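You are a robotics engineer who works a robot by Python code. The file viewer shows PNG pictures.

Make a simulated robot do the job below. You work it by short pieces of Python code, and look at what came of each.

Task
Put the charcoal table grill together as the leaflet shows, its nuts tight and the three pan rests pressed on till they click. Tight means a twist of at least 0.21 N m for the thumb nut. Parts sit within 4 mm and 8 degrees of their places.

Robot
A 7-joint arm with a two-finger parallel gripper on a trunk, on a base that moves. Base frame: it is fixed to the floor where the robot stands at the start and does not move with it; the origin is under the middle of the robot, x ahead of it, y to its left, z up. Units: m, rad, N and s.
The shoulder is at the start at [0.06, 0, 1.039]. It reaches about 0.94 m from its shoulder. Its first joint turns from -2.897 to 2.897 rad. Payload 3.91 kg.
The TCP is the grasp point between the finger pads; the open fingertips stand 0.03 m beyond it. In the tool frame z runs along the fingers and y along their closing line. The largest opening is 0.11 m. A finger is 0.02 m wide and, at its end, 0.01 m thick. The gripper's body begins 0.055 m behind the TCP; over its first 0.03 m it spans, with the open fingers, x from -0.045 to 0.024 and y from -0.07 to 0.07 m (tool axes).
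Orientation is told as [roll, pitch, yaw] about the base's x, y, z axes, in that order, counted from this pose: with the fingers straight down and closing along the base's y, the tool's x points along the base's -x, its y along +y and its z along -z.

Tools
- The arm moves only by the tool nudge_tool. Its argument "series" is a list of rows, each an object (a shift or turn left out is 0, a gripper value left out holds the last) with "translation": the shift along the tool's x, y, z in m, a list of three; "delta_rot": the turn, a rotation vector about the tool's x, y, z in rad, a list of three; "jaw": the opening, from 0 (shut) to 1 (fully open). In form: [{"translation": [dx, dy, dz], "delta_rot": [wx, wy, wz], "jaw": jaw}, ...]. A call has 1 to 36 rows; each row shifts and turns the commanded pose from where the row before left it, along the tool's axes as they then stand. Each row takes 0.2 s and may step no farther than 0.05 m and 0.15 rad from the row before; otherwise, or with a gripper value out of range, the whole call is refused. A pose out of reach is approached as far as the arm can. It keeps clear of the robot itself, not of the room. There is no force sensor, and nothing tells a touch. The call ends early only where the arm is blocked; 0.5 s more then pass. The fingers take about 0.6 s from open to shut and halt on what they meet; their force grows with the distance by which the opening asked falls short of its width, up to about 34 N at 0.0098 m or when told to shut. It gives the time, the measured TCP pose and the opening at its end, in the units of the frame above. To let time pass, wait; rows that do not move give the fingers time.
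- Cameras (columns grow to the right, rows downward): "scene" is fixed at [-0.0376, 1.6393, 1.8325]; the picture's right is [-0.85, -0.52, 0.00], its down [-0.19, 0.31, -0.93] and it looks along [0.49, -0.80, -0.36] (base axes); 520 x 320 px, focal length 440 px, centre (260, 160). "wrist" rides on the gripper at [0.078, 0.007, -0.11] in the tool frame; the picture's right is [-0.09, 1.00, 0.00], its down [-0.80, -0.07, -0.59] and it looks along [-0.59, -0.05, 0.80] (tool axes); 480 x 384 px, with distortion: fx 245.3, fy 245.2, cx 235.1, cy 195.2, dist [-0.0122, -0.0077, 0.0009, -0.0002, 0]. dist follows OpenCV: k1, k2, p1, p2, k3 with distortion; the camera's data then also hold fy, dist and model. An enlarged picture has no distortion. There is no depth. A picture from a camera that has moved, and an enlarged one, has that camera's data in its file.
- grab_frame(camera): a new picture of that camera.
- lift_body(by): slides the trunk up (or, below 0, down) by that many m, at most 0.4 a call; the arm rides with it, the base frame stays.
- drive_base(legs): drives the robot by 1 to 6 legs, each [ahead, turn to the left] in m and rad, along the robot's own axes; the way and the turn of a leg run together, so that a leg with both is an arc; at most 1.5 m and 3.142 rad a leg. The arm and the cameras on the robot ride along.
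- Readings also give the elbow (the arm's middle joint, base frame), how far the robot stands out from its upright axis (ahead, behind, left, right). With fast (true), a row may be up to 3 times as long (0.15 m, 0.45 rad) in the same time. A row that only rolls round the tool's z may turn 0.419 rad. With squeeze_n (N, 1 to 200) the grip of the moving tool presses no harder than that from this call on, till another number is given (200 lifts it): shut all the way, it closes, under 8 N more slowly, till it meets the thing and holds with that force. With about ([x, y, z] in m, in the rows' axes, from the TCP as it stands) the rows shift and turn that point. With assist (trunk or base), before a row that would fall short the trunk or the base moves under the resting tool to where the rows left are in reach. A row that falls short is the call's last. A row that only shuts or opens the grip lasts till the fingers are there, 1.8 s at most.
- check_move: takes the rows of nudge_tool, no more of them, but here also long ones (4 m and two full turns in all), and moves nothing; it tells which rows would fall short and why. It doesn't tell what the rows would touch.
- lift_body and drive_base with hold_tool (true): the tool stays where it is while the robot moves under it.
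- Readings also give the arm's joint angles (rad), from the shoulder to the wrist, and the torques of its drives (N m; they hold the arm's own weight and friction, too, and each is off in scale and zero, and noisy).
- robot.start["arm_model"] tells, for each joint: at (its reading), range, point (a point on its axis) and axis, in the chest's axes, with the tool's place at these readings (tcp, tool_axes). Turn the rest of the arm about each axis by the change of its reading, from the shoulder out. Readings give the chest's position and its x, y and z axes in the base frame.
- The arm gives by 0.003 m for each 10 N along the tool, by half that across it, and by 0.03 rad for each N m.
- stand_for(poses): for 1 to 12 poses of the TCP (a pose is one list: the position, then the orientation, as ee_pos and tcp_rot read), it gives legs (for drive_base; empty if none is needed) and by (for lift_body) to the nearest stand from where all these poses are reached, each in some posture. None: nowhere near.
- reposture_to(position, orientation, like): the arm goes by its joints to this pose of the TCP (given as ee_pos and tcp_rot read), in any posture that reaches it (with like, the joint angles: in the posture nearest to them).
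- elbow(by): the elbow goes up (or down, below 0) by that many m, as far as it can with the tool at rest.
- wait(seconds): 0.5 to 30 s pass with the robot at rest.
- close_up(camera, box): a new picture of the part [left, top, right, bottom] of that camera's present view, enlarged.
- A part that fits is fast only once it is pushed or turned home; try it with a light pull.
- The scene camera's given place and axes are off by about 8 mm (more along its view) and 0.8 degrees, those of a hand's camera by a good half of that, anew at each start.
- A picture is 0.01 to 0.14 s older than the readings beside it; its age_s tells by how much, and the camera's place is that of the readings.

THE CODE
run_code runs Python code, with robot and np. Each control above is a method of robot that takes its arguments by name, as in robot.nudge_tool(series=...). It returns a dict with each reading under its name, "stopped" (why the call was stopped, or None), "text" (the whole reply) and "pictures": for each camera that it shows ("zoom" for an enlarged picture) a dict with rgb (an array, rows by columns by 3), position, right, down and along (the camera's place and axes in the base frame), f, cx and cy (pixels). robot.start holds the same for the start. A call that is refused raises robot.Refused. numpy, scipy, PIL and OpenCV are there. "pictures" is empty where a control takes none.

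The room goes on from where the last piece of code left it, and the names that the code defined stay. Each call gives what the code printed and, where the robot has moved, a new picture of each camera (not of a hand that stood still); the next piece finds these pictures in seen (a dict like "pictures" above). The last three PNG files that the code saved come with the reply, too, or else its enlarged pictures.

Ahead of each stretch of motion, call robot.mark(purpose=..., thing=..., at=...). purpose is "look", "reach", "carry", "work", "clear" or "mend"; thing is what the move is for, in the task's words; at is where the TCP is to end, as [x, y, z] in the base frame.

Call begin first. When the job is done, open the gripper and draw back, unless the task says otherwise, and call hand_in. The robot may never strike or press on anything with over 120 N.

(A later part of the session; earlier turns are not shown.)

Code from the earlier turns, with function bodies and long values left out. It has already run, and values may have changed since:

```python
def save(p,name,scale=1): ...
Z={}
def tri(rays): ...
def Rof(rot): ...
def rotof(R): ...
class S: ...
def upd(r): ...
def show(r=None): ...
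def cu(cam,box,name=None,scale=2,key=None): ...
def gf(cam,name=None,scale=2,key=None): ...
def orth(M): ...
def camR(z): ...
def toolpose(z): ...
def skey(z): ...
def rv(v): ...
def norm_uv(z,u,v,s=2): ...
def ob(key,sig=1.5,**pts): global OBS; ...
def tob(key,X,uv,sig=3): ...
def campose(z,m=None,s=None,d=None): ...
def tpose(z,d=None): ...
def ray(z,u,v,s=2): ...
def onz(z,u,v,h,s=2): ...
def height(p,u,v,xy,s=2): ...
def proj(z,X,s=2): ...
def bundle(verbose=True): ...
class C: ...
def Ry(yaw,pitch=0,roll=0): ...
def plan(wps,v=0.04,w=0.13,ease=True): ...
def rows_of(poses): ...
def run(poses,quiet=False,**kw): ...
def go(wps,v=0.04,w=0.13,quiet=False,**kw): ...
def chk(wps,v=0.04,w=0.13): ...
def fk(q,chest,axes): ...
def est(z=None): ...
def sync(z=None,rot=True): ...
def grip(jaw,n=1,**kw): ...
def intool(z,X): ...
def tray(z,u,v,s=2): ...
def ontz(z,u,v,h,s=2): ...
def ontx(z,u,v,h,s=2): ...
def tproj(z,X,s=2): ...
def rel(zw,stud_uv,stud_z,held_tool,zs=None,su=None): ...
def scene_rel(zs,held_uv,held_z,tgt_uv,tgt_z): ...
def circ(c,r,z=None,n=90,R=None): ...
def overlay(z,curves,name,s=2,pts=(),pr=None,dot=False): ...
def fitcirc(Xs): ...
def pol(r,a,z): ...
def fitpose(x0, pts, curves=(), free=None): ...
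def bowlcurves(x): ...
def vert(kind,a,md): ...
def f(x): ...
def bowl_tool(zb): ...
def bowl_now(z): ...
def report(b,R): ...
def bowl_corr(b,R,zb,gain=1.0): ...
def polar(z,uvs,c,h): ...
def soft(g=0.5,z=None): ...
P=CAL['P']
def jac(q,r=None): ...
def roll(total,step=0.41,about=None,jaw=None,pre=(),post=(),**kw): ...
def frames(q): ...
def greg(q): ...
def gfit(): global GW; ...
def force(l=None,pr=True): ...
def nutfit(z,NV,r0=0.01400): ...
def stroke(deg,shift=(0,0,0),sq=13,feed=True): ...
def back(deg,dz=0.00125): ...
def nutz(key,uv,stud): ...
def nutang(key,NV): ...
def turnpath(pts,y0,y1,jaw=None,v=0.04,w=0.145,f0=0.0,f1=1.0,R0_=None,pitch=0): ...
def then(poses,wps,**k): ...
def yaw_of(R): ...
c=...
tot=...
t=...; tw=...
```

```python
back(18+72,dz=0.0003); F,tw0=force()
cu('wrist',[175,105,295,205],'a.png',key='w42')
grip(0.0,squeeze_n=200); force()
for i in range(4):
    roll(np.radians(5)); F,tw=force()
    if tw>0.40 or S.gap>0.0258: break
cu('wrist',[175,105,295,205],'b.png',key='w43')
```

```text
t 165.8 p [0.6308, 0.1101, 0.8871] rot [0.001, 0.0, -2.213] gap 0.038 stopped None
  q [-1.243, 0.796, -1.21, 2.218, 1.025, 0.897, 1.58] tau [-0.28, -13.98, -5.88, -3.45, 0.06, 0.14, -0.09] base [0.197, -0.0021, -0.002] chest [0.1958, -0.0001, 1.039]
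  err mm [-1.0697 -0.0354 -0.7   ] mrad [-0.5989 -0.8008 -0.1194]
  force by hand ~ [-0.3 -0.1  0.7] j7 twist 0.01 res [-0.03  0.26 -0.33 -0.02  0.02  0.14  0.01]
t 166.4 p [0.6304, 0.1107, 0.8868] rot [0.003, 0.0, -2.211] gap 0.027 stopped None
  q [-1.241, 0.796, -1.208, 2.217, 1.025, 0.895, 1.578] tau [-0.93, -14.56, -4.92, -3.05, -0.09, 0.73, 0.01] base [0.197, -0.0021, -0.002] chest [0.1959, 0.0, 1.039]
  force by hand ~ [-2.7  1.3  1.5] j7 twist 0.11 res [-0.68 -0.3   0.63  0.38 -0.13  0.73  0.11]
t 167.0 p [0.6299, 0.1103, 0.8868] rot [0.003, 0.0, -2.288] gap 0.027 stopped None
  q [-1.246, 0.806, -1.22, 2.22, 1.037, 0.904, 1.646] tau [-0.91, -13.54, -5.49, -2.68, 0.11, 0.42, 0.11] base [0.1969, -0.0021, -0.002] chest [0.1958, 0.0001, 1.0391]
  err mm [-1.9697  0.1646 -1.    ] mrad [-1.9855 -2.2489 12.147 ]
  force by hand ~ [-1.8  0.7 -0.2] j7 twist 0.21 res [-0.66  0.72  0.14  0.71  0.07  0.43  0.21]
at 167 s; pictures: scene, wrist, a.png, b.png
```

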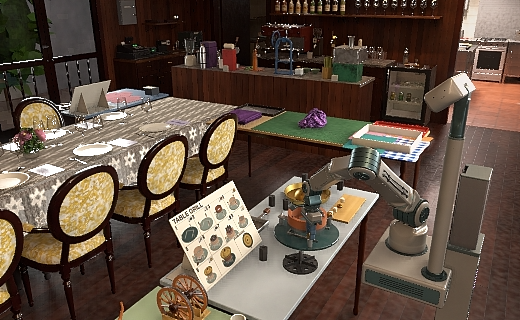

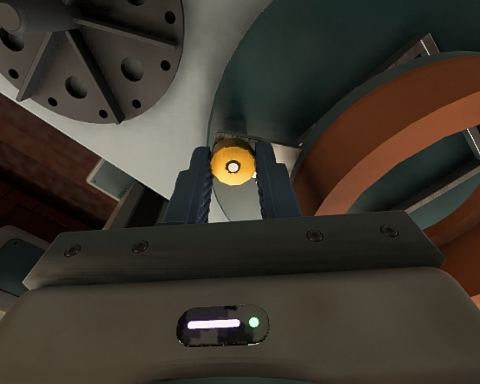

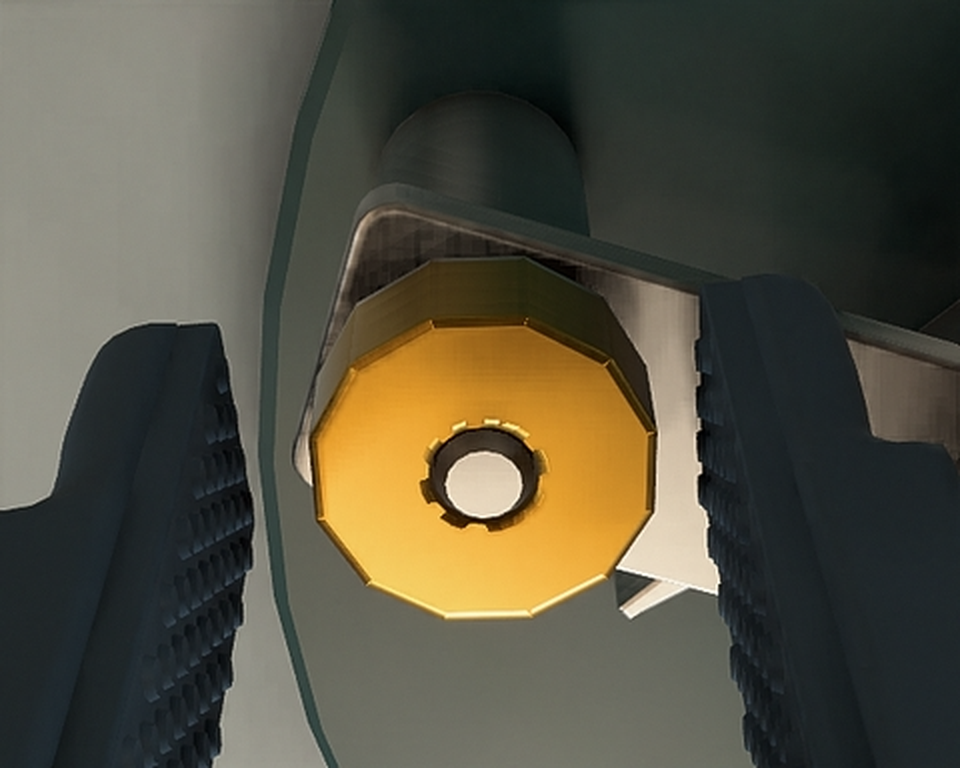

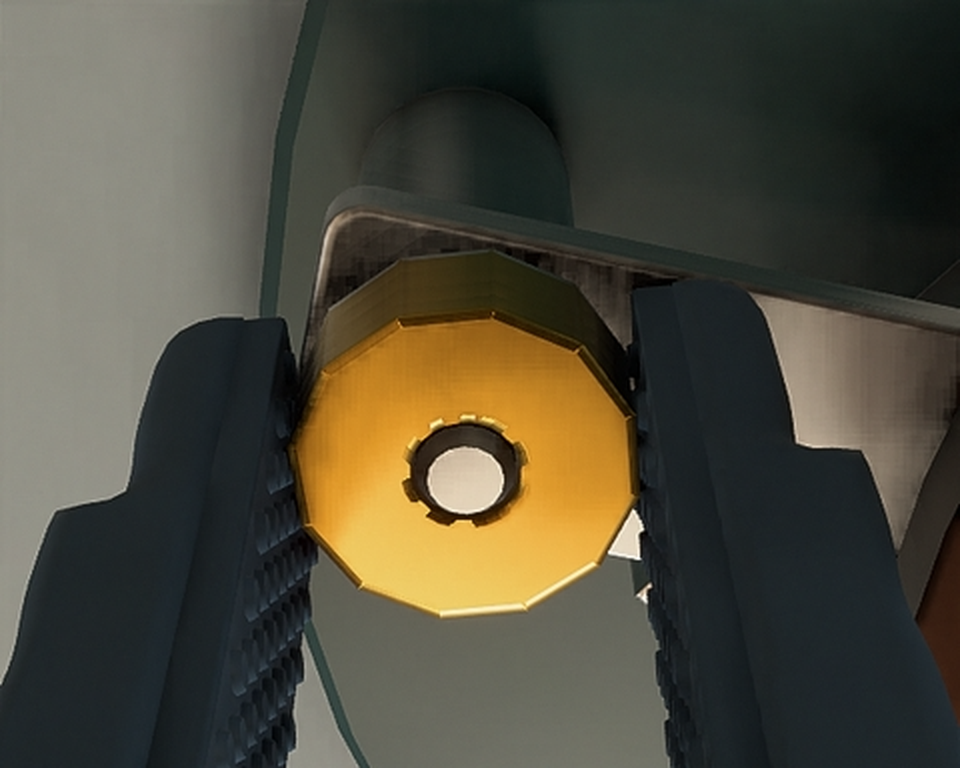

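```python
roll(np.radians(20)); F,tw=force()
for i in range(4):
    roll(np.radians(5)); F,tw=force()
    if tw>0.42 or S.gap>0.0258: break
cu('wrist',[175,105,295,205],'b.png',key='w44')
```

```text
t 167.5 p [0.6304, 0.1124, 0.8869] rot [0.001, 0.0, -2.646] gap 0.0254 stopped None
  q [-1.274, 0.869, -1.276, 2.217, 1.089, 0.967, 1.963] tau [-0.64, -14.59, -6.27, -2.0, -0.23, 0.09, 0.01] base [0.1969, -0.0021, -0.002] chest [0.1957, 0.0001, 1.0393]
  err mm [-1.4697  2.2646 -0.9   ] mrad [-0.8805 -0.4741  3.2129]
  force by hand ~ [-2.7 -0.4  1.2] j7 twist 0.11 res [-0.39 -0.1  -0.13  1.19 -0.27  0.11  0.11]
t 168.1 p [0.63, 0.1123, 0.8869] rot [0.004, 0.001, -2.719] gap 0.0253 stopped None
  q [-1.278, 0.878, -1.285, 2.218, 1.098, 0.976, 2.03] tau [0.02, -13.64, -6.69, -1.26, -0.2, 0.4, 0.3] base [0.197, -0.0021, -0.002] chest [0.1959, 0.0002, 1.0392]
  err mm [-1.8697  2.1646 -0.9   ] mrad [-3.2602 -2.5242 17.4773]
  force by hand ~ [-3.4 -1.9  0.5] j7 twist 0.4 res [ 0.27  0.87 -0.49  1.9  -0.24  0.42  0.4 ]
t 168.8 p [0.6299, 0.1123, 0.8869] rot [0.001, 0.0, -2.808] gap 0.0254 stopped None
  q [-1.279, 0.89, -1.292, 2.217, 1.105, 0.99, 2.11] tau [1.19, -14.4, -7.66, -3.08, 0.19, -0.43, 0.48] base [0.1969, -0.0021, -0.002] chest [0.1955, 0.0002, 1.0392]
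  err mm [-1.9697  2.1646 -0.9   ] mrad [-0.9474 -0.32   15.7458]
  force by hand ~ [ 1.7 -2.8  0.8] j7 twist 0.58 res [ 1.44  0.17 -1.37  0.03  0.15 -0.4   0.58]
at 169 s; pictures: scene, wrist, b.png
```

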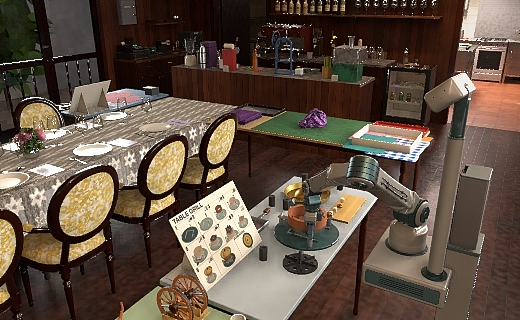

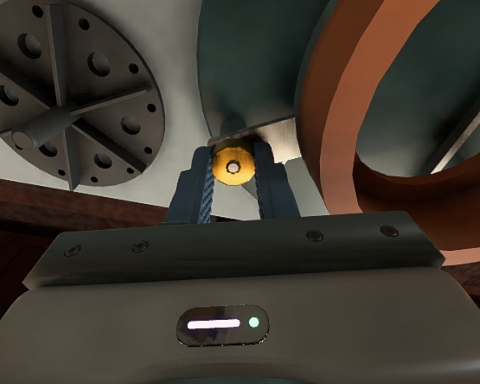

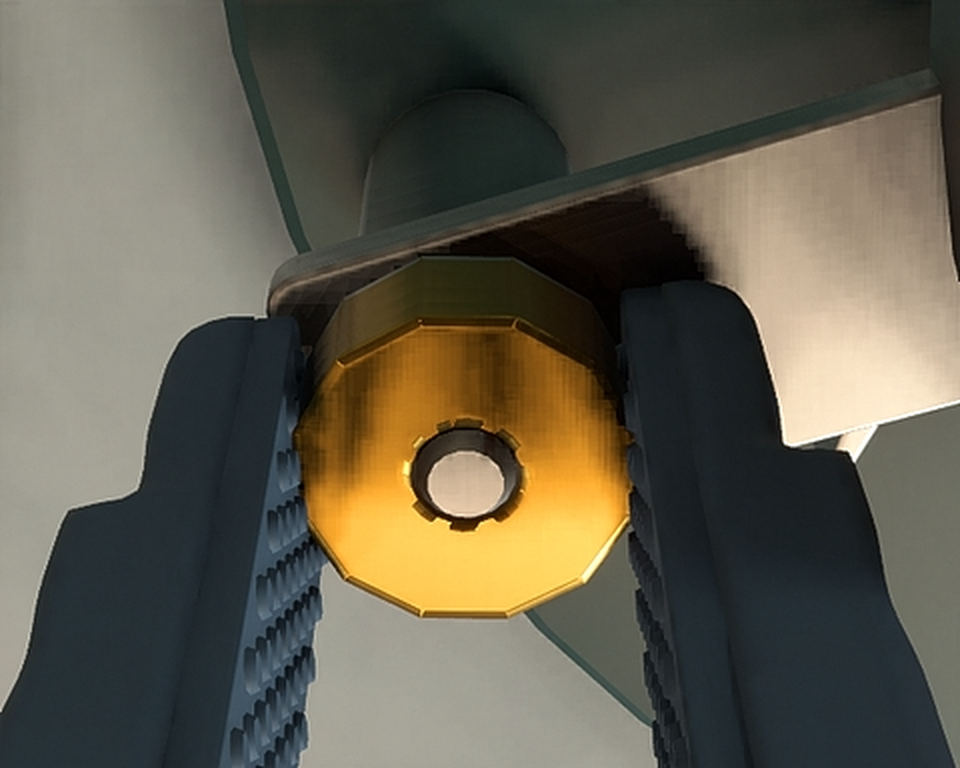

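```python
robot.mark(purpose='clear',thing='thumb nut',at=[0.632,0.11,0.95])
grip(0.36)
a=P['n3']; yw=np.radians(81); y0=yaw_of(C.R)
robot.mark(purpose='reach',thing='thumb nut',at=[*a[:2],0.8445])
ps=turnpath([C.p+[0,0,0.03],[0.60,0.09,0.96],[0.595,-0.10,0.96],[0.64,-0.25,0.92],[a[0],a[1],0.89],[a[0],a[1],0.872]],y0,yw,jaw=0.38,f0=0.04)
run(then(ps,[([a[0],a[1],0.8455],None,None,0.012)]))
cu('wrist',[175,105,295,205],'a.png',key='w45'); est(Z['w45'])
```

```text
t 169.3 p [0.6314, 0.1107, 0.8879] rot [0.0, 0.0, -2.824] gap 0.039 stopped None
  q [-1.278, 0.892, -1.293, 2.215, 1.108, 0.991, 2.122] tau [-0.87, -14.05, -6.71, -3.15, 0.04, 0.13, -0.06] base [0.197, -0.0021, -0.002] chest [0.1957, 0.0002, 1.0392]
t 177.5 p [0.6584, -0.3053, 0.8457] rot [0.0, 0.0, 1.414] gap 0.041 stopped None
  q [0.41, 0.702, -0.311, 1.834, 0.33, 0.658, -2.33] tau [-0.03, -19.61, -1.29, -5.09, -0.03, -0.03, -0.11] base [0.1969, -0.0021, -0.002] chest [0.1958, -0.0002, 1.0386]
  err mm [-0.601  -1.8082  0.2   ] mrad [0.     0.     0.2833]
cmd [ 0.659  -0.3035  0.8455] ee [ 0.6584 -0.3053  0.8457] cam [ 0.6568 -0.3047  0.8455] fk [ 0.6578 -0.3045  0.8451]
   rot cmd [0.     0.     1.4137] ee [0.0, 0.0, 1.414] cam [ 0.002  -0.0017  1.4121] fk [ 0.0012 -0.0013  1.4125]
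at 178 s; pictures: scene, wrist, a.png
```

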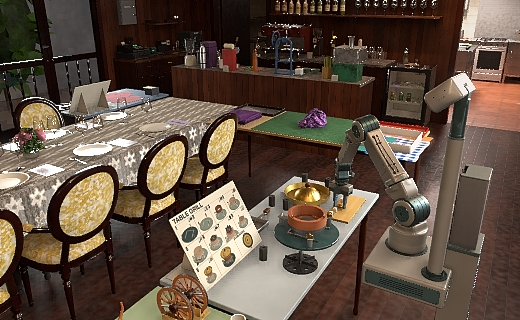

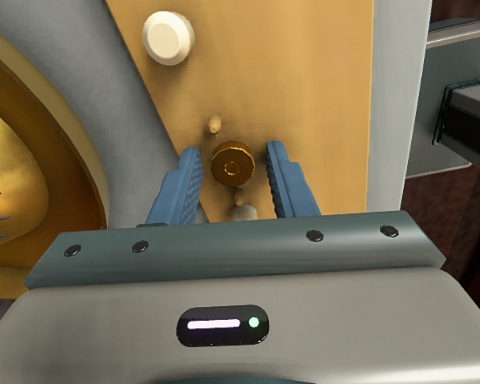

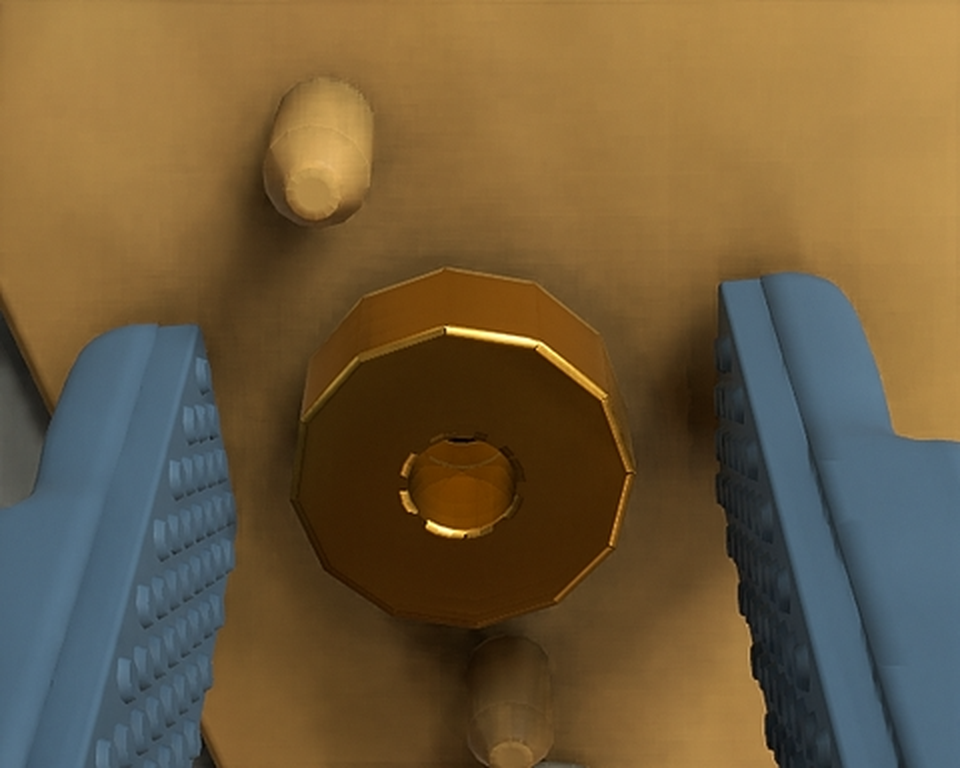

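```python
c=nutfit(Z['w45'],[(444,326),(538,341),(608,395),(636,471),(616,548),(557,605),(476,628),(391,616),(325,571),(290,499),(300,420),(358,357)]); print(c)
r=robot.nudge_tool(series=[{'translation':[c[0]*0.9,0,0]},{'jaw':0.0}],squeeze_n=20); upd(r); C.p=C.p+C.R@np.array([c[0]*0.9,0,0]); C.jaw=0.0; show()
s=P['s1t']; yw=2.6
robot.mark(purpose='carry',thing='thumb nut',at=[*s[:2],0.894])
ps=turnpath([C.p+[0,0,0.04],[0.70,-0.26,0.93],[0.77,-0.16,0.95],[0.828,-0.04,0.948],[s[0],s[1],0.933]],np.radians(81),yw,f0=0.1,f1=0.95)
run(ps)
cu('wrist',[205,105,265,153],'a.png',key='w46'); est(Z['w46']); cu('scene',[272,200,296,225],'b.png',key='s46'); cu('wrist',[175,105,295,205],'c.png',key='w46n')
print(proj(Z['w46'],P['s1t']),intool(Z['w46'],P['s1t']))
```

```text
[-0.0016 -0.0005  0.0209]
t 178.8 p [0.6581, -0.3027, 0.8451] rot [0.0, 0.0, 1.414] gap 0.0271 stopped None
  q [0.407, 0.702, -0.309, 1.836, 0.33, 0.654, -2.327] tau [-0.32, -19.43, -1.56, -5.48, -0.03, -0.03, -0.09] base [0.1969, -0.0021, -0.002] chest [0.1957, -0.0001, 1.0386]
t 182.1 p [0.8277, 0.0028, 0.9326] rot [0.0, -0.001, 2.6] gap 0.027 stopped None
  q [-0.024, 0.67, -0.024, 1.529, 0.021, 0.942, -2.611] tau [-0.63, -21.84, 0.43, -6.69, -0.16, -0.05, -0.12] base [0.1969, -0.0021, -0.002] chest [0.196, -0.0003, 1.0388]
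  err mm [-2.1844  0.2983 -0.4   ] mrad [0.5155 0.8569 0.    ]
cmd [0.8299 0.0025 0.933 ] ee [0.8277 0.0028 0.9326] cam [0.826  0.0026 0.9328] fk [0.8271 0.0035 0.9331]
   rot cmd [0.  0.  2.6] ee [0.0, -0.001, 2.6] cam [0.0004 0.0002 2.6008] fk [-0.0023 -0.0006  2.6021]
[420.4688 482.019 ] [ 0.0027 -0.0014  0.0621]
at 182 s; pictures: scene, wrist, a.png, b.png, c.png
```

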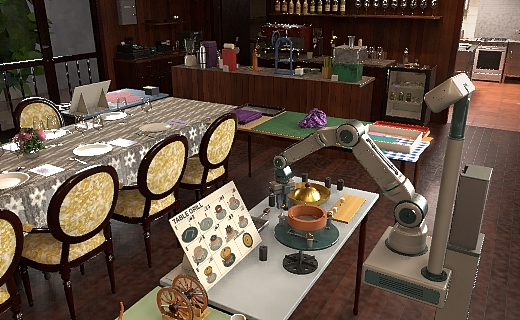

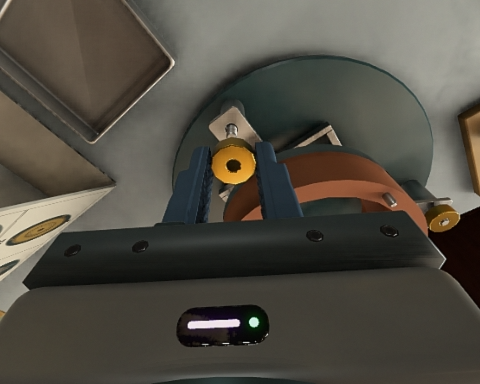

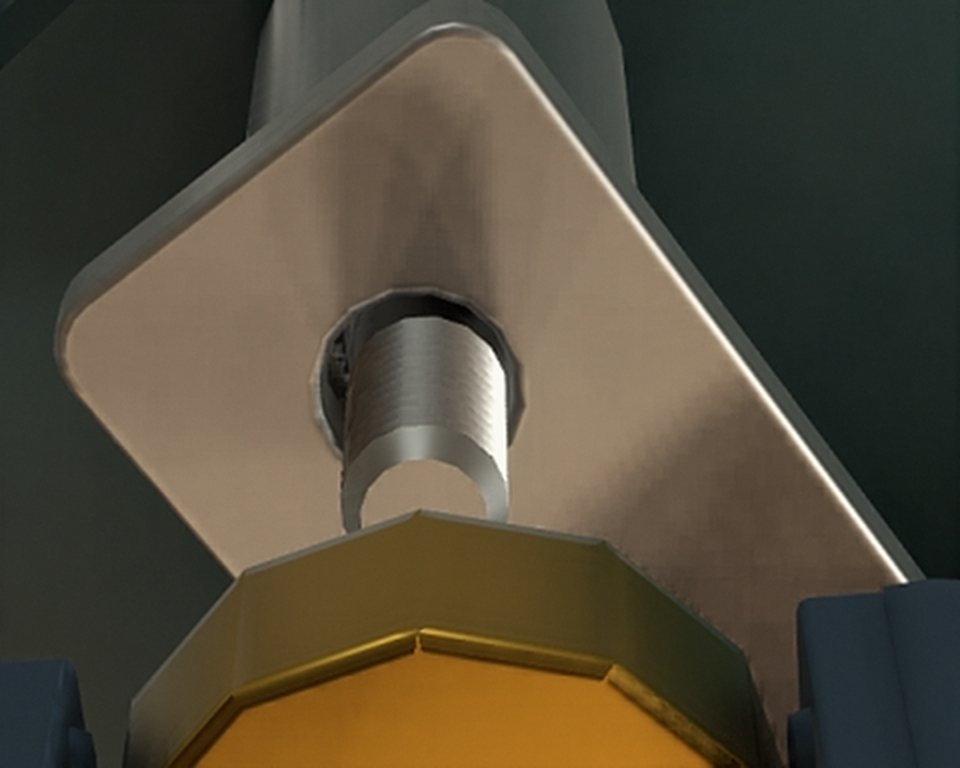

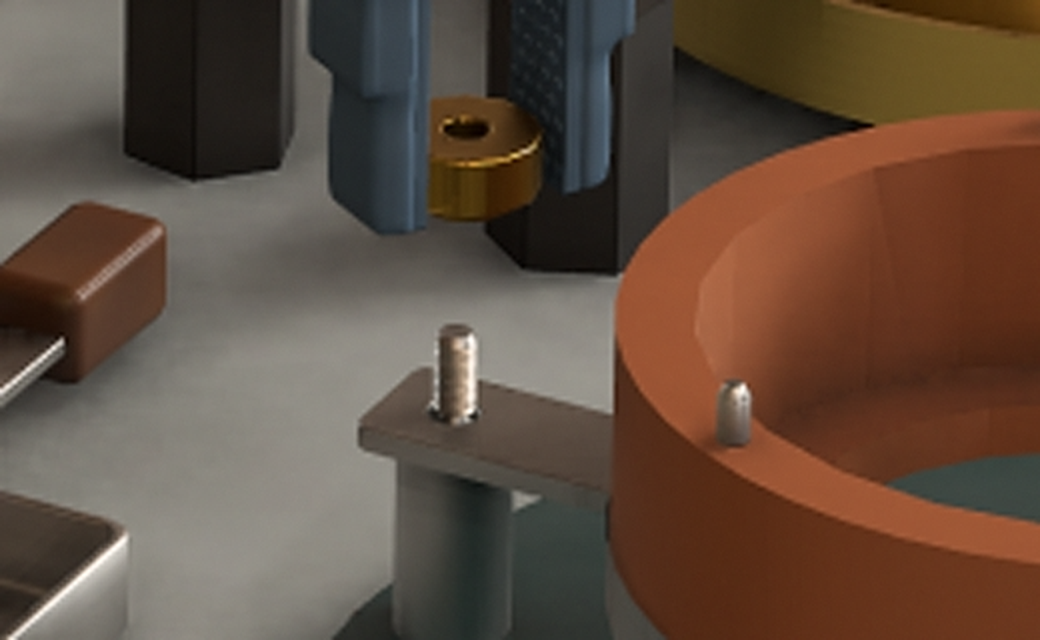

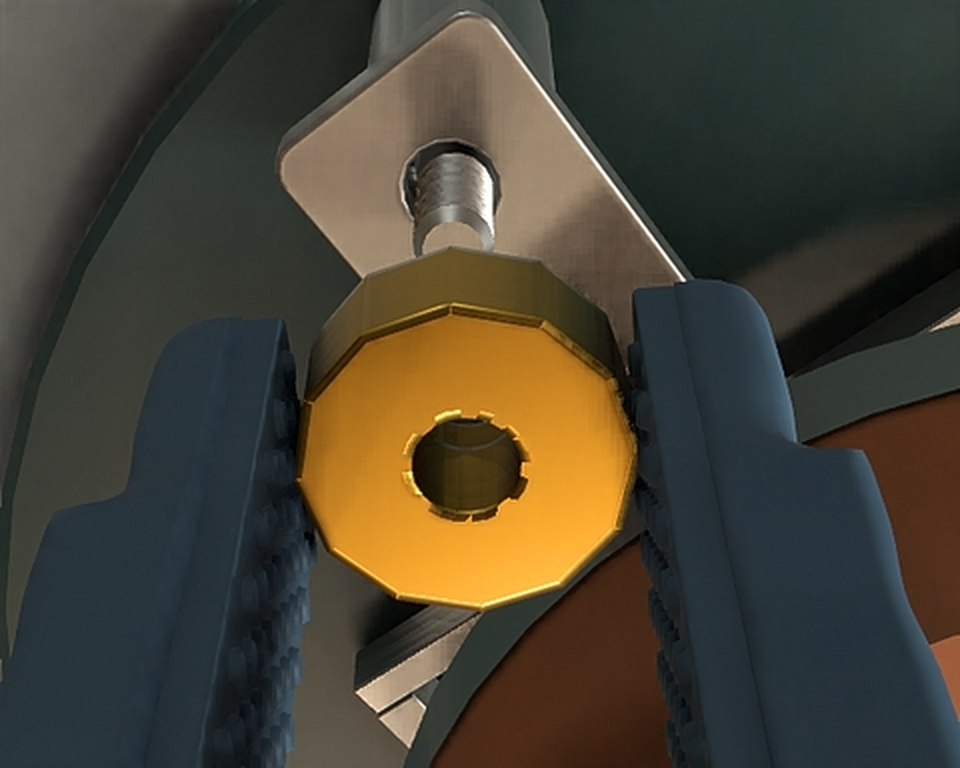

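```python
cu('wrist',[0,0,200,200],'c.png',key='w46t')
c=nutfit(Z['w46n'],[(452,303),(542,317),(614,376),(619,529),(563,587),(481,610),(396,600),(330,554),(297,482),(305,402),(361,337)]); print(c)
d=rel(Z['w46'],(424,519),P['s1t'][2],[c[0],c[1],0.036])
p,R=tpose(Z['w46']); 
z=Z['s46']; X=onz(z,543,135,p[2]-c[2]); o=campose(z)[0]; al=(X-o)[:2]/np.linalg.norm((X-o)[:2]); n=np.array([al[1],-al[0]])
S_=onz(z,457,331,P['s1t'][2]); print('scene offset along n',((S_-X)[:2]@n+0.0138)*1000,'wrist',d@n*1000,n); scene_rel(z,(467,128),p[2]-c[2],(457,331),P['s1t'][2])
```

```text
[-0.0001  0.0001  0.0212]
wrist says move [1.594  0.7036]
scene offset along n -1.1940463467112576 wrist -1.7386133028163049 [-0.8864 -0.4628]
scene: n [-0.8827 -0.47  ] offset along n mm -1.1717069237483546 along -0.9357107383206351
at 182 s; pictures: c.png
```

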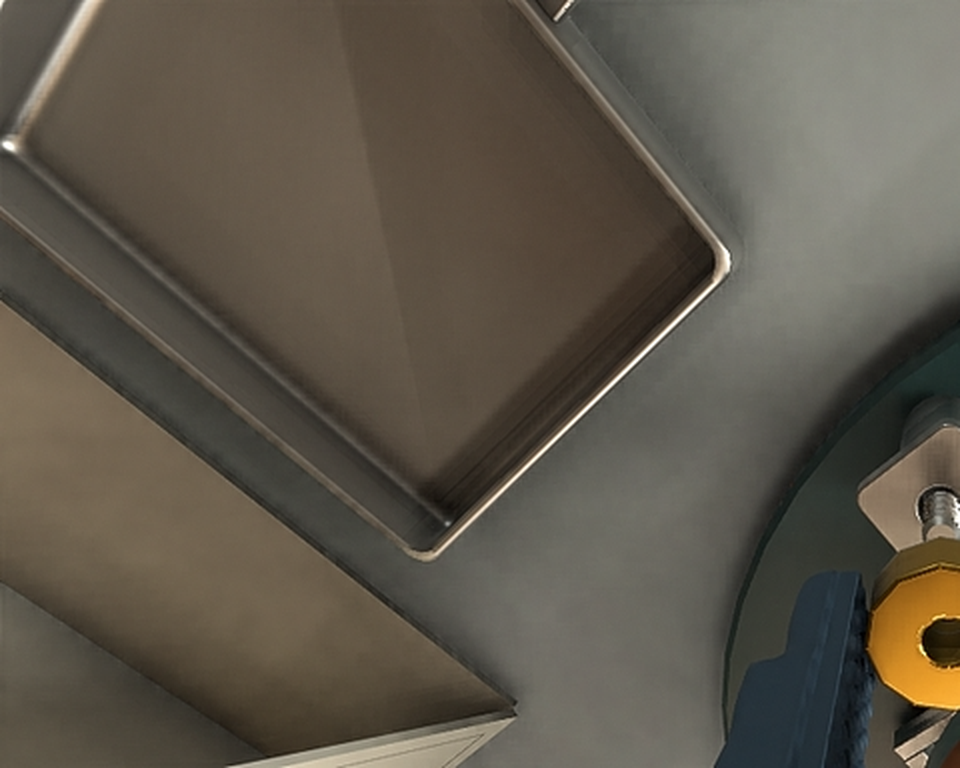

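```python
q=C.p+[0.0012,0.0005,0]; Ra=C.R.copy()
go([([q[0],q[1],0.9105],None,None,0.012),([q[0],q[1],0.9035],Ra@rv([0,0,-0.1]),None,0.0025)]); F,_=force()
if F[2]>-6:
    go([([q[0],q[1],0.8942],Ra@rv([0,0,-0.2]),None,0.003)]); force()
cu('wrist',[175,105,295,205],'a.png',key='w47'); cu('scene',[272,205,296,225],'b.png',key='s47')
print(robot.check_move(series=[{'delta_rot':[0,0,np.radians(390)/17]}]*17)['text'])
```

```text
t 183.6 p [0.8287, 0.0028, 0.9049] rot [-0.005, -0.003, 2.701] gap 0.027 stopped None
  q [-0.017, 0.717, -0.021, 1.532, 0.024, 0.894, -2.714] tau [-0.17, -20.16, 0.02, -6.37, -0.2, -0.73, -0.11] base [0.1969, -0.0021, -0.002] chest [0.1958, 0.0007, 1.0383]
  err mm [-2.3844 -0.2017  1.4   ] mrad [5.8022 0.5782 0.9925]
  force by hand ~ [ 3.1 -0.5 -4.5] j7 twist -0.01 res [ 0.08  2.11 -0.6   0.19 -0.19 -0.68 -0.01]
t 184.9 p [0.8289, 0.0026, 0.895] rot [-0.002, -0.001, 2.797] gap 0.027 stopped None
  q [-0.003, 0.73, 0.003, 1.543, -0.002, 0.869, -2.791] tau [0.51, -22.39, 0.2, -7.99, -0.38, -1.0, -0.11] base [0.1969, -0.0021, -0.002] chest [0.196, 0.0007, 1.0382]
  err mm [-2.1844 -0.4017  0.8   ] mrad [ 2.2198  0.2689 -3.001 ]
  force by hand ~ [ 4.6 -1.3 -1.1] j7 twist -0.01 res [ 0.76 -0.04 -0.59 -1.53 -0.37 -0.95 -0.01]
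would fall short: row 17 (row 17: joint 7 at its end (1 is at the shoulder); short by 0.0 m and 0.192 rad; another posture of the arm reaches the last pose; with assist the robot looks for a place from which the rows are in reach)
at 185 s; pictures: scene, wrist, a.png, b.png
```

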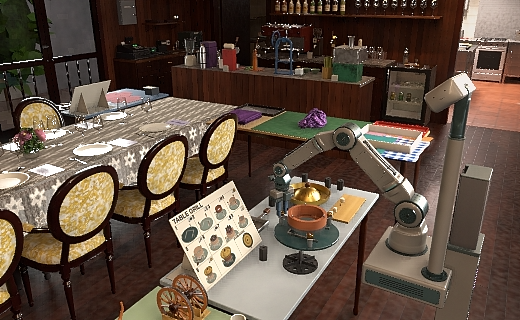

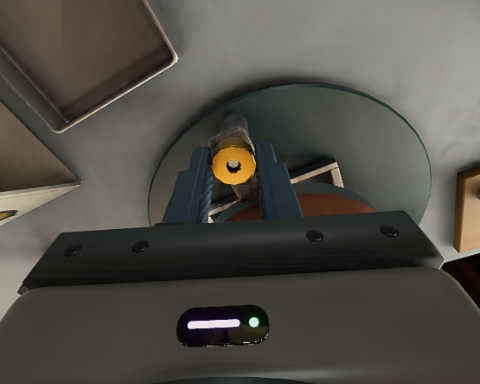

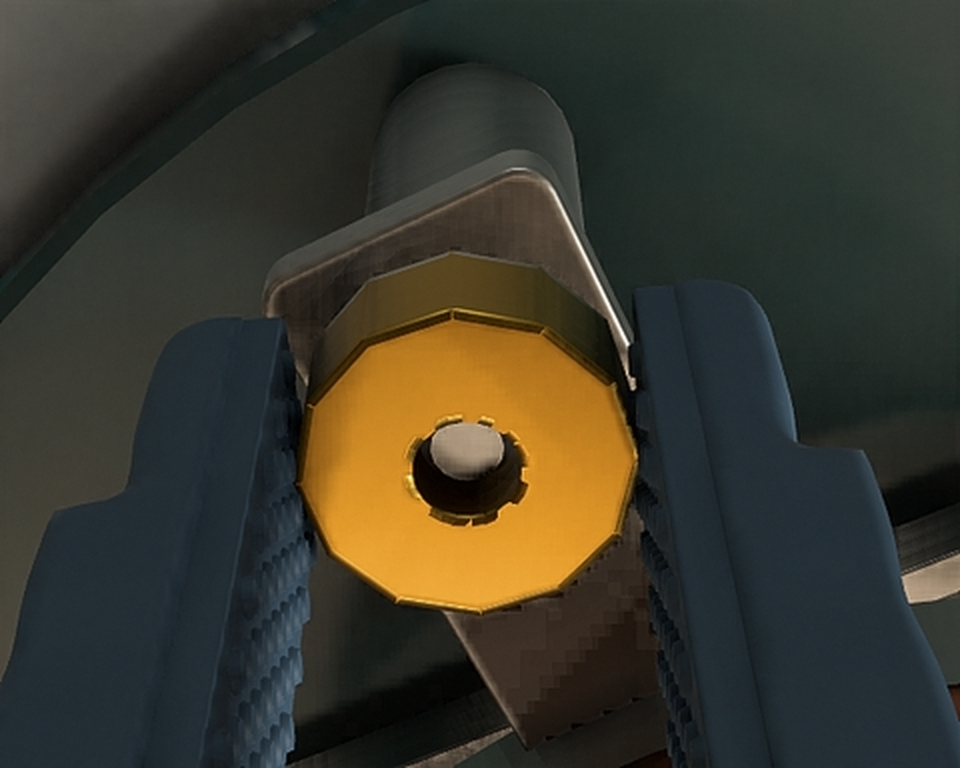

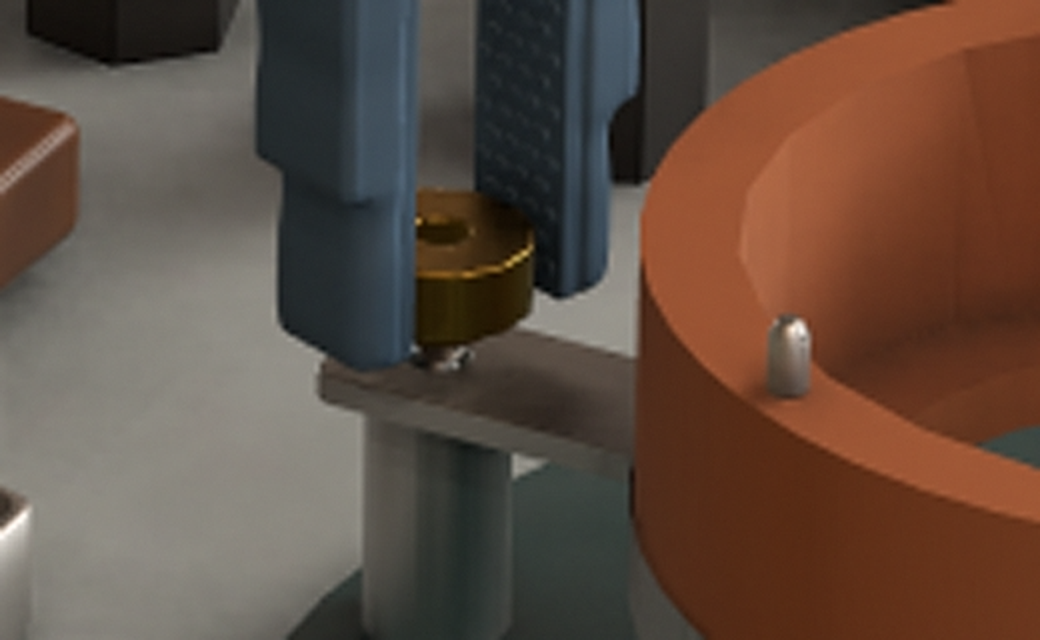

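```python
robot.mark(purpose='work',thing='thumb nut',at=[*P['s1t'][:2],0.888])
roll(np.radians(360),pre=[{'translation':[-0.0003,0,0.0012]}]); force()
cu('wrist',[175,105,295,205],'c.png',key='w48')
back(360,dz=0.0015); force()
cu('wrist',[175,105,295,205],'a.png',key='w49'); cu('scene',[272,205,296,225],'b.png',key='s49')
```

```text
t 188.6 p [0.8279, 0.0032, 0.8932] rot [0.0, -0.002, 2.798] gap 0.027 stopped None
  q [-0.7, 1.162, -1.25, 1.541, 1.134, 1.293, 2.77] tau [-0.96, -21.31, -8.54, -4.32, 0.28, -0.36, -0.09] base [0.197, -0.0021, -0.002] chest [0.1961, -0.0012, 1.0392]
  err mm [-2.9018  0.0978  0.2   ] mrad [ 0.6719  1.8838 -2.    ]
  force by hand ~ [ 2.5  1.  -0. ] j7 twist 0.01 res [-0.71  0.1  -0.13 -1.17  0.26 -0.31  0.01]
t 192.9 p [0.8308, 0.0042, 0.891] rot [0.002, 0.002, 2.799] gap 0.0381 stopped None
  q [-0.003, 0.735, 0.007, 1.543, -0.01, 0.864, -2.786] tau [0.02, -22.0, 0.18, -6.72, 0.04, -0.04, -0.1] base [0.1969, -0.0021, -0.002] chest [0.1959, -0.0007, 1.0378]
  err mm [-0.0018  1.0978 -0.5   ] mrad [-2.555  -1.2132 -1.002 ]
  force by hand ~ [ 0.6 -0.6 -0.4] j7 twist 0.0 res [ 0.27  0.39 -0.64 -0.28  0.05  0.01  0.  ]
at 193 s; pictures: scene, wrist, c.png, a.png, b.png
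```

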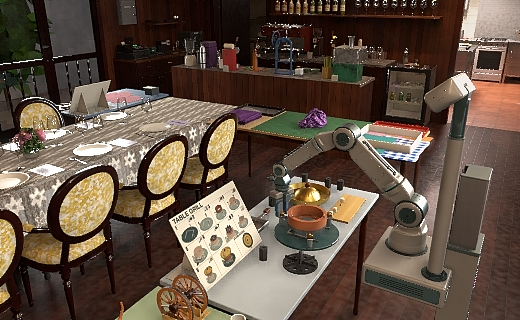

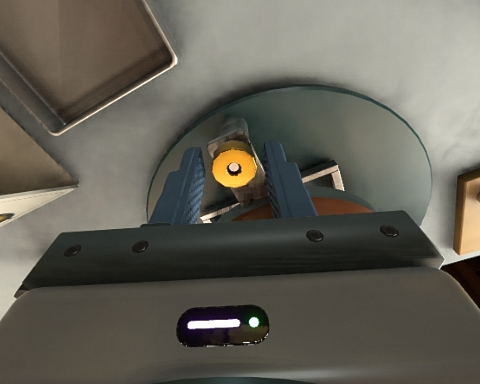

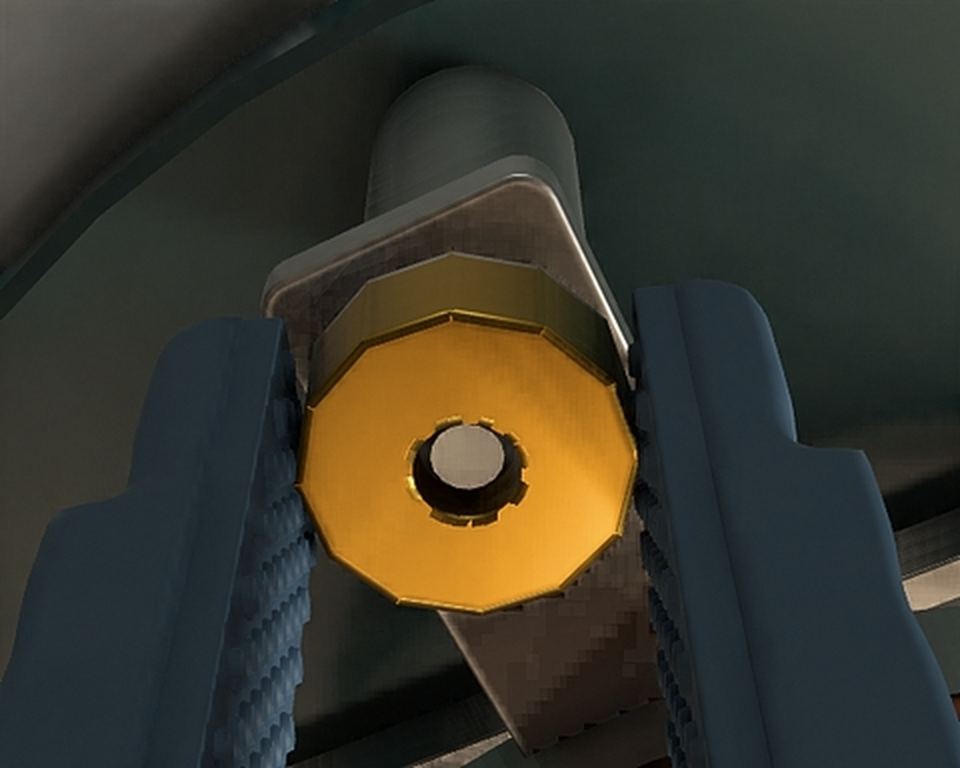

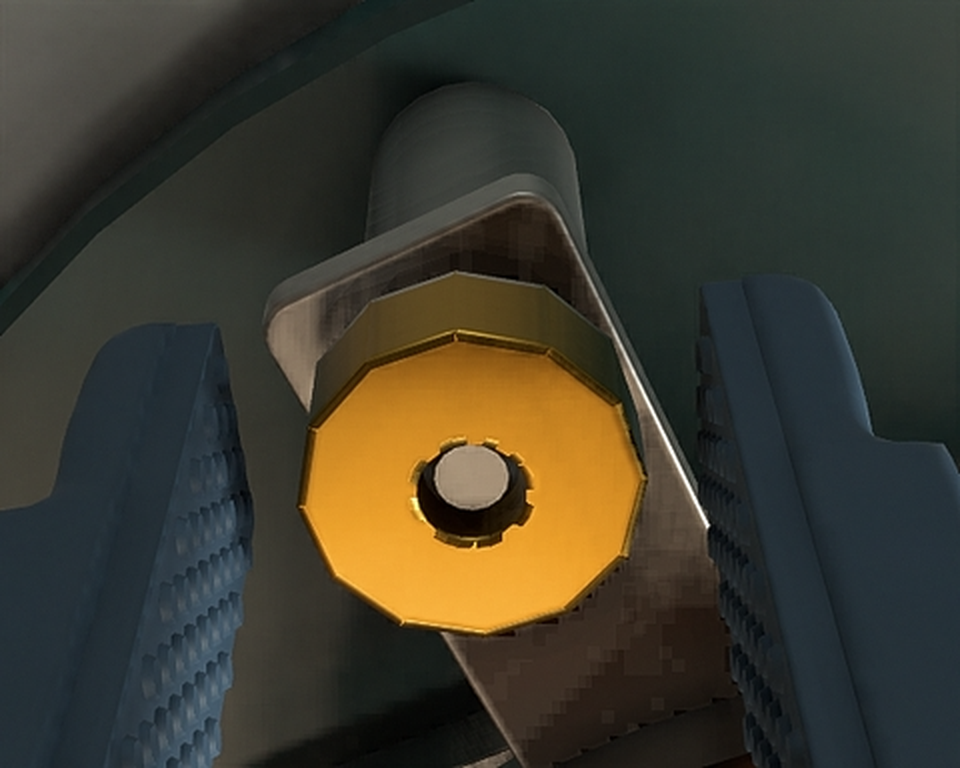

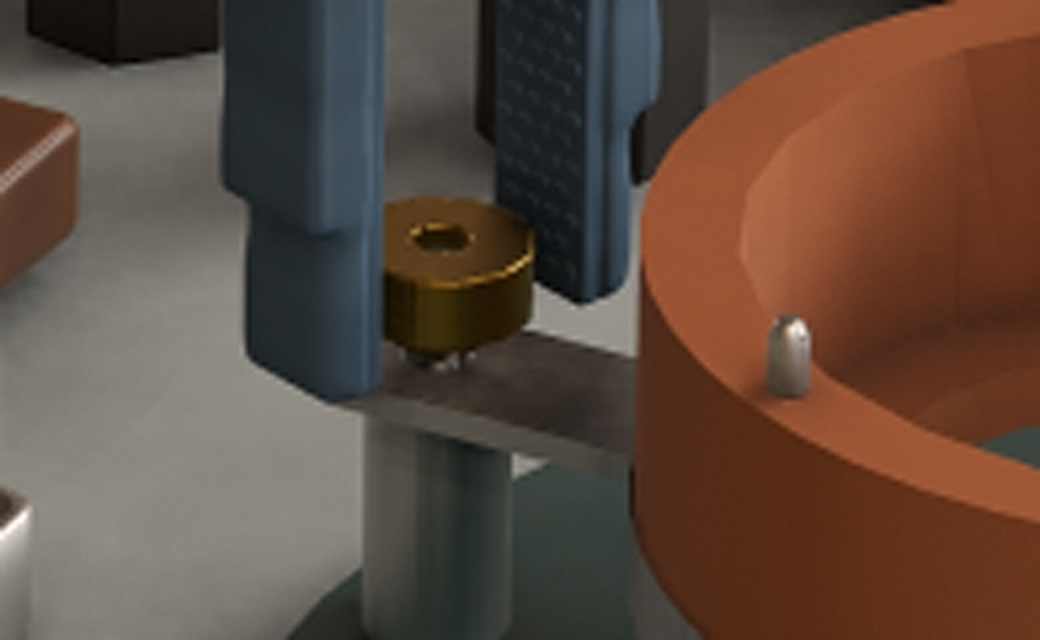

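```python
c=nutfit(Z['w49'],[(456,331),(549,347),(620,402),(648,479),(627,557),(566,613),(486,637),(401,624),(335,578),(300,507),(309,428),(366,364)]); print(c)
F,tw=stroke(368,(c[0]*0.7,c[1]*.5,0.0)); back(368,0.0012)
F,tw=stroke(368); back(368,0.0012)
cu('wrist',[175,105,295,205],'a.png',key='w50'); cu('scene',[272,205,296,225],'b.png',key='s50')
```

```text
[-0.0015  0.0004  0.0194]
t 197.7 p [0.8311, 0.0028, 0.8907] rot [-0.007, 0.0, 2.656] gap 0.0273 stopped None
  q [-0.707, 1.178, -1.271, 1.546, 1.162, 1.304, 2.901] tau [-0.62, -23.61, -8.78, -3.87, 0.35, -0.05, -0.18] base [0.1969, -0.0021, -0.002] chest [0.1959, -0.0007, 1.0374]
  err mm [ 1.3735 -0.4818 -0.8   ] mrad [ 6.1979 -3.2536 -4.3736]
  force by hand ~ [0.9 1.  2.9] j7 twist -0.08 res [-0.37 -2.24 -0.24 -0.87  0.33 -0.   -0.08]
t 201.9 p [0.8291, 0.0031, 0.8906] rot [0.006, 0.001, 2.801] gap 0.0381 stopped None
  q [-0.021, 0.737, -0.017, 1.546, 0.009, 0.859, -2.798] tau [-0.44, -21.58, 0.12, -6.58, 0.01, 0.05, -0.1] base [0.1969, -0.0021, -0.002] chest [0.196, -0.0004, 1.0382]
  err mm [-0.6265 -0.1818  0.3   ] mrad [-5.9889  1.0647  0.997 ]
t 206.4 p [0.8304, 0.0032, 0.8897] rot [-0.004, 0.006, 2.656] gap 0.0271 stopped None
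  q [-0.71, 1.176, -1.271, 1.553, 1.161, 1.295, 2.899] tau [-1.46, -21.19, -8.26, -2.0, -0.2, 0.86, -0.11] base [0.197, -0.0021, -0.002] chest [0.1963, -0.0007, 1.0373]
  err mm [ 0.6735 -0.0818 -0.6   ] mrad [ 0.7529 -7.1717 -4.3616]
  force by hand ~ [-4.6  1.9  1.2] j7 twist -0.01 res [-1.21  0.12  0.28  1.   -0.22  0.91 -0.01]
t 210.4 p [0.83, 0.003, 0.8897] rot [0.001, 0.003, 2.801] gap 0.0379 stopped None
  q [-0.026, 0.737, -0.026, 1.548, 0.019, 0.855, -2.808] tau [-0.4, -21.36, 0.25, -6.47, 0.01, -0.04, -0.06] base [0.197, -0.0021, -0.002] chest [0.1959, -0.0005, 1.0378]
  err mm [ 0.2735 -0.2818  0.6   ] mrad [-1.9459 -2.4927  0.9985]
at 210 s; pictures: scene, wrist, a.png, b.png
```

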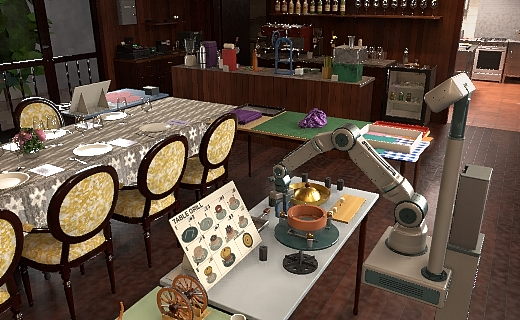

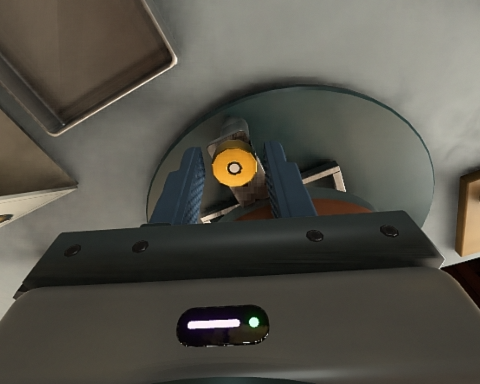

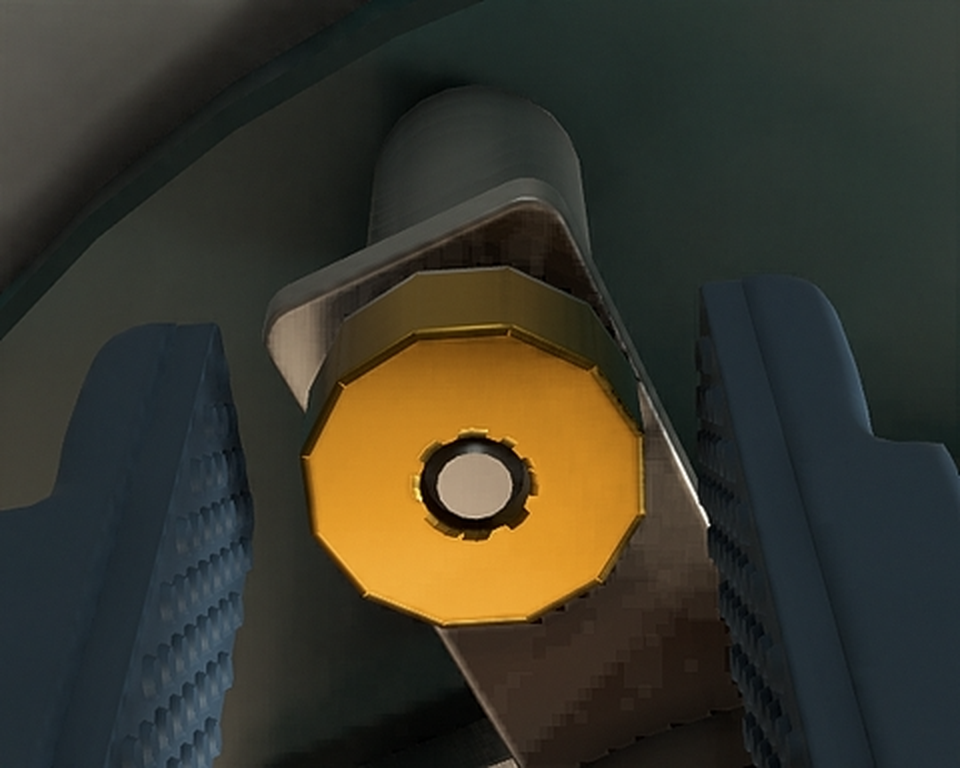

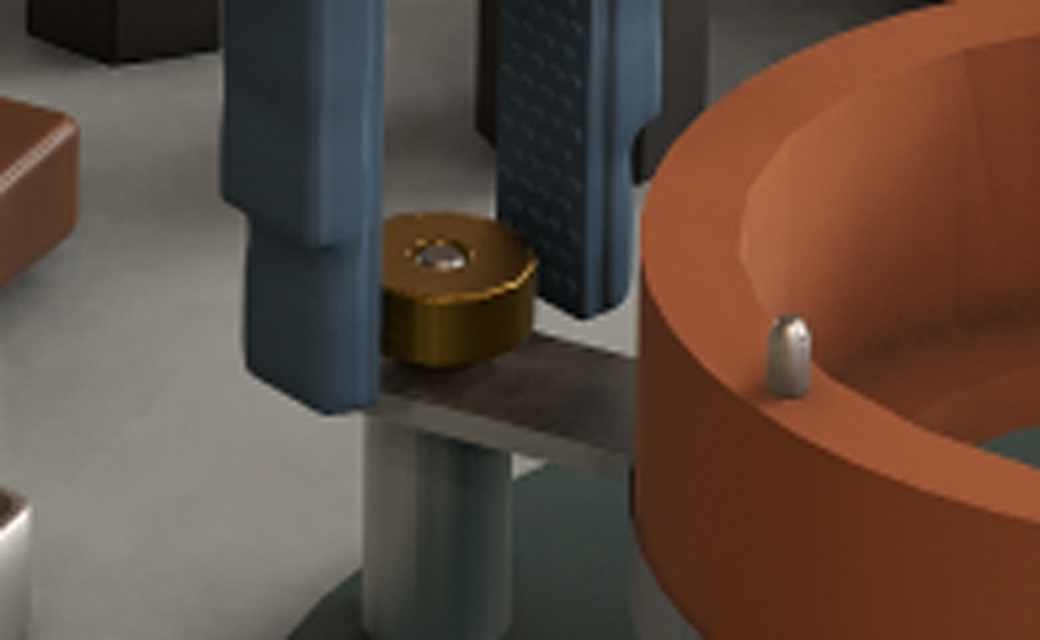

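```python
F,tw=stroke(345,(-0.0006,0.0004,0.0005),sq=200); tot=345
while tw<0.40 and tot<372:
    st=8 if tw<0.2 else 5
    if 'every row' not in robot.check_move(series=[{'delta_rot':[0,0,np.radians(st)]}])['text']: break
    roll(np.radians(st)); F,tw=force(); tot+=st
print('total',tot)
cu('wrist',[175,105,295,205],'a.png',key='w51'); cu('scene',[272,205,296,225],'b.png',key='s51')
```

```text
t 214.4 p [0.829, 0.003, 0.8877] rot [0.002, 0.0, 3.064] gap 0.0251 stopped None
  q [-0.698, 1.154, -1.225, 1.55, 1.122, 1.264, 2.51] tau [-2.16, -22.79, -8.13, -3.95, 0.39, 0.65, 0.04] base [0.1969, -0.0021, -0.002] chest [0.1962, -0.0007, 1.0403]
  err mm [-0.0272 -0.1059 -0.9   ] mrad [-1.9938  0.1572  2.2006]
  force by hand ~ [-1.4  3.3  3. ] j7 twist 0.14 res [-1.91 -1.38  0.17 -0.74  0.36  0.69  0.14]
t 215.1 p [0.8291, 0.0031, 0.8877] rot [0.005, -0.001, 2.924] gap 0.0251 stopped None
  q [-0.703, 1.169, -1.246, 1.548, 1.141, 1.281, 2.642] tau [-1.24, -22.59, -8.02, -3.94, 0.45, 0.18, 0.03] base [0.1969, -0.0021, -0.002] chest [0.196, -0.0005, 1.0405]
  err mm [ 0.0728 -0.0059 -0.9   ] mrad [-4.6643  2.0601  1.8294]
  force by hand ~ [0.6 1.9 1.3] j7 twist 0.13 res [-0.99 -1.17  0.41 -0.85  0.42  0.22  0.13]
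t 215.6 p [0.829, 0.0032, 0.8877] rot [0.002, 0.001, 2.797] gap 0.0251 stopped None
  q [-0.707, 1.176, -1.257, 1.55, 1.15, 1.29, 2.766] tau [-0.64, -22.12, -8.99, -2.56, 0.03, 0.31, 0.22] base [0.197, -0.0021, -0.002] chest [0.1963, -0.0004, 1.0404]
  err mm [-0.0272  0.0941 -0.9   ] mrad [-2.2221 -0.2495 14.4523]
  force by hand ~ [-2.   0.6  2.1] j7 twist 0.32 res [-0.39 -0.73 -0.5   0.46  0.01  0.36  0.32]
t 216.6 p [0.8291, 0.0033, 0.8877] rot [0.0, -0.002, 2.704] gap 0.0251 stopped None
  q [-0.707, 1.182, -1.262, 1.548, 1.157, 1.297, 2.855] tau [1.23, -23.68, -11.03, -2.42, -0.37, -0.12, 0.16] base [0.1969, -0.0021, -0.002] chest [0.1962, -0.0002, 1.0404]
  err mm [ 0.0728  0.1941 -0.9   ] mrad [0.8554 1.8078 8.7198]
  force by hand ~ [-1.7 -2.5  5.6] j7 twist 0.26 res [ 1.48 -2.27 -2.5   0.56 -0.39 -0.07  0.26]
t 217.2 p [0.8291, 0.0034, 0.8877] rot [0.002, -0.003, 2.621] gap 0.0252 stopped None
  q [-0.71, 1.194, -1.281, 1.546, 1.171, 1.312, 2.932] tau [0.53, -23.66, -11.01, -3.47, 0.18, -0.41, 0.46] base [0.1969, -0.0021, -0.002] chest [0.1962, 0.001, 1.0388]
  err mm [ 0.0728  0.2941 -0.9   ] mrad [-0.2195  3.5989 12.9892]
  force by hand ~ [ 1.3 -1.3  5.1] j7 twist 0.56 res [ 0.78 -2.25 -2.38 -0.6   0.16 -0.36  0.56]
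total 371
at 217 s; pictures: scene, wrist, a.png, b.png
```

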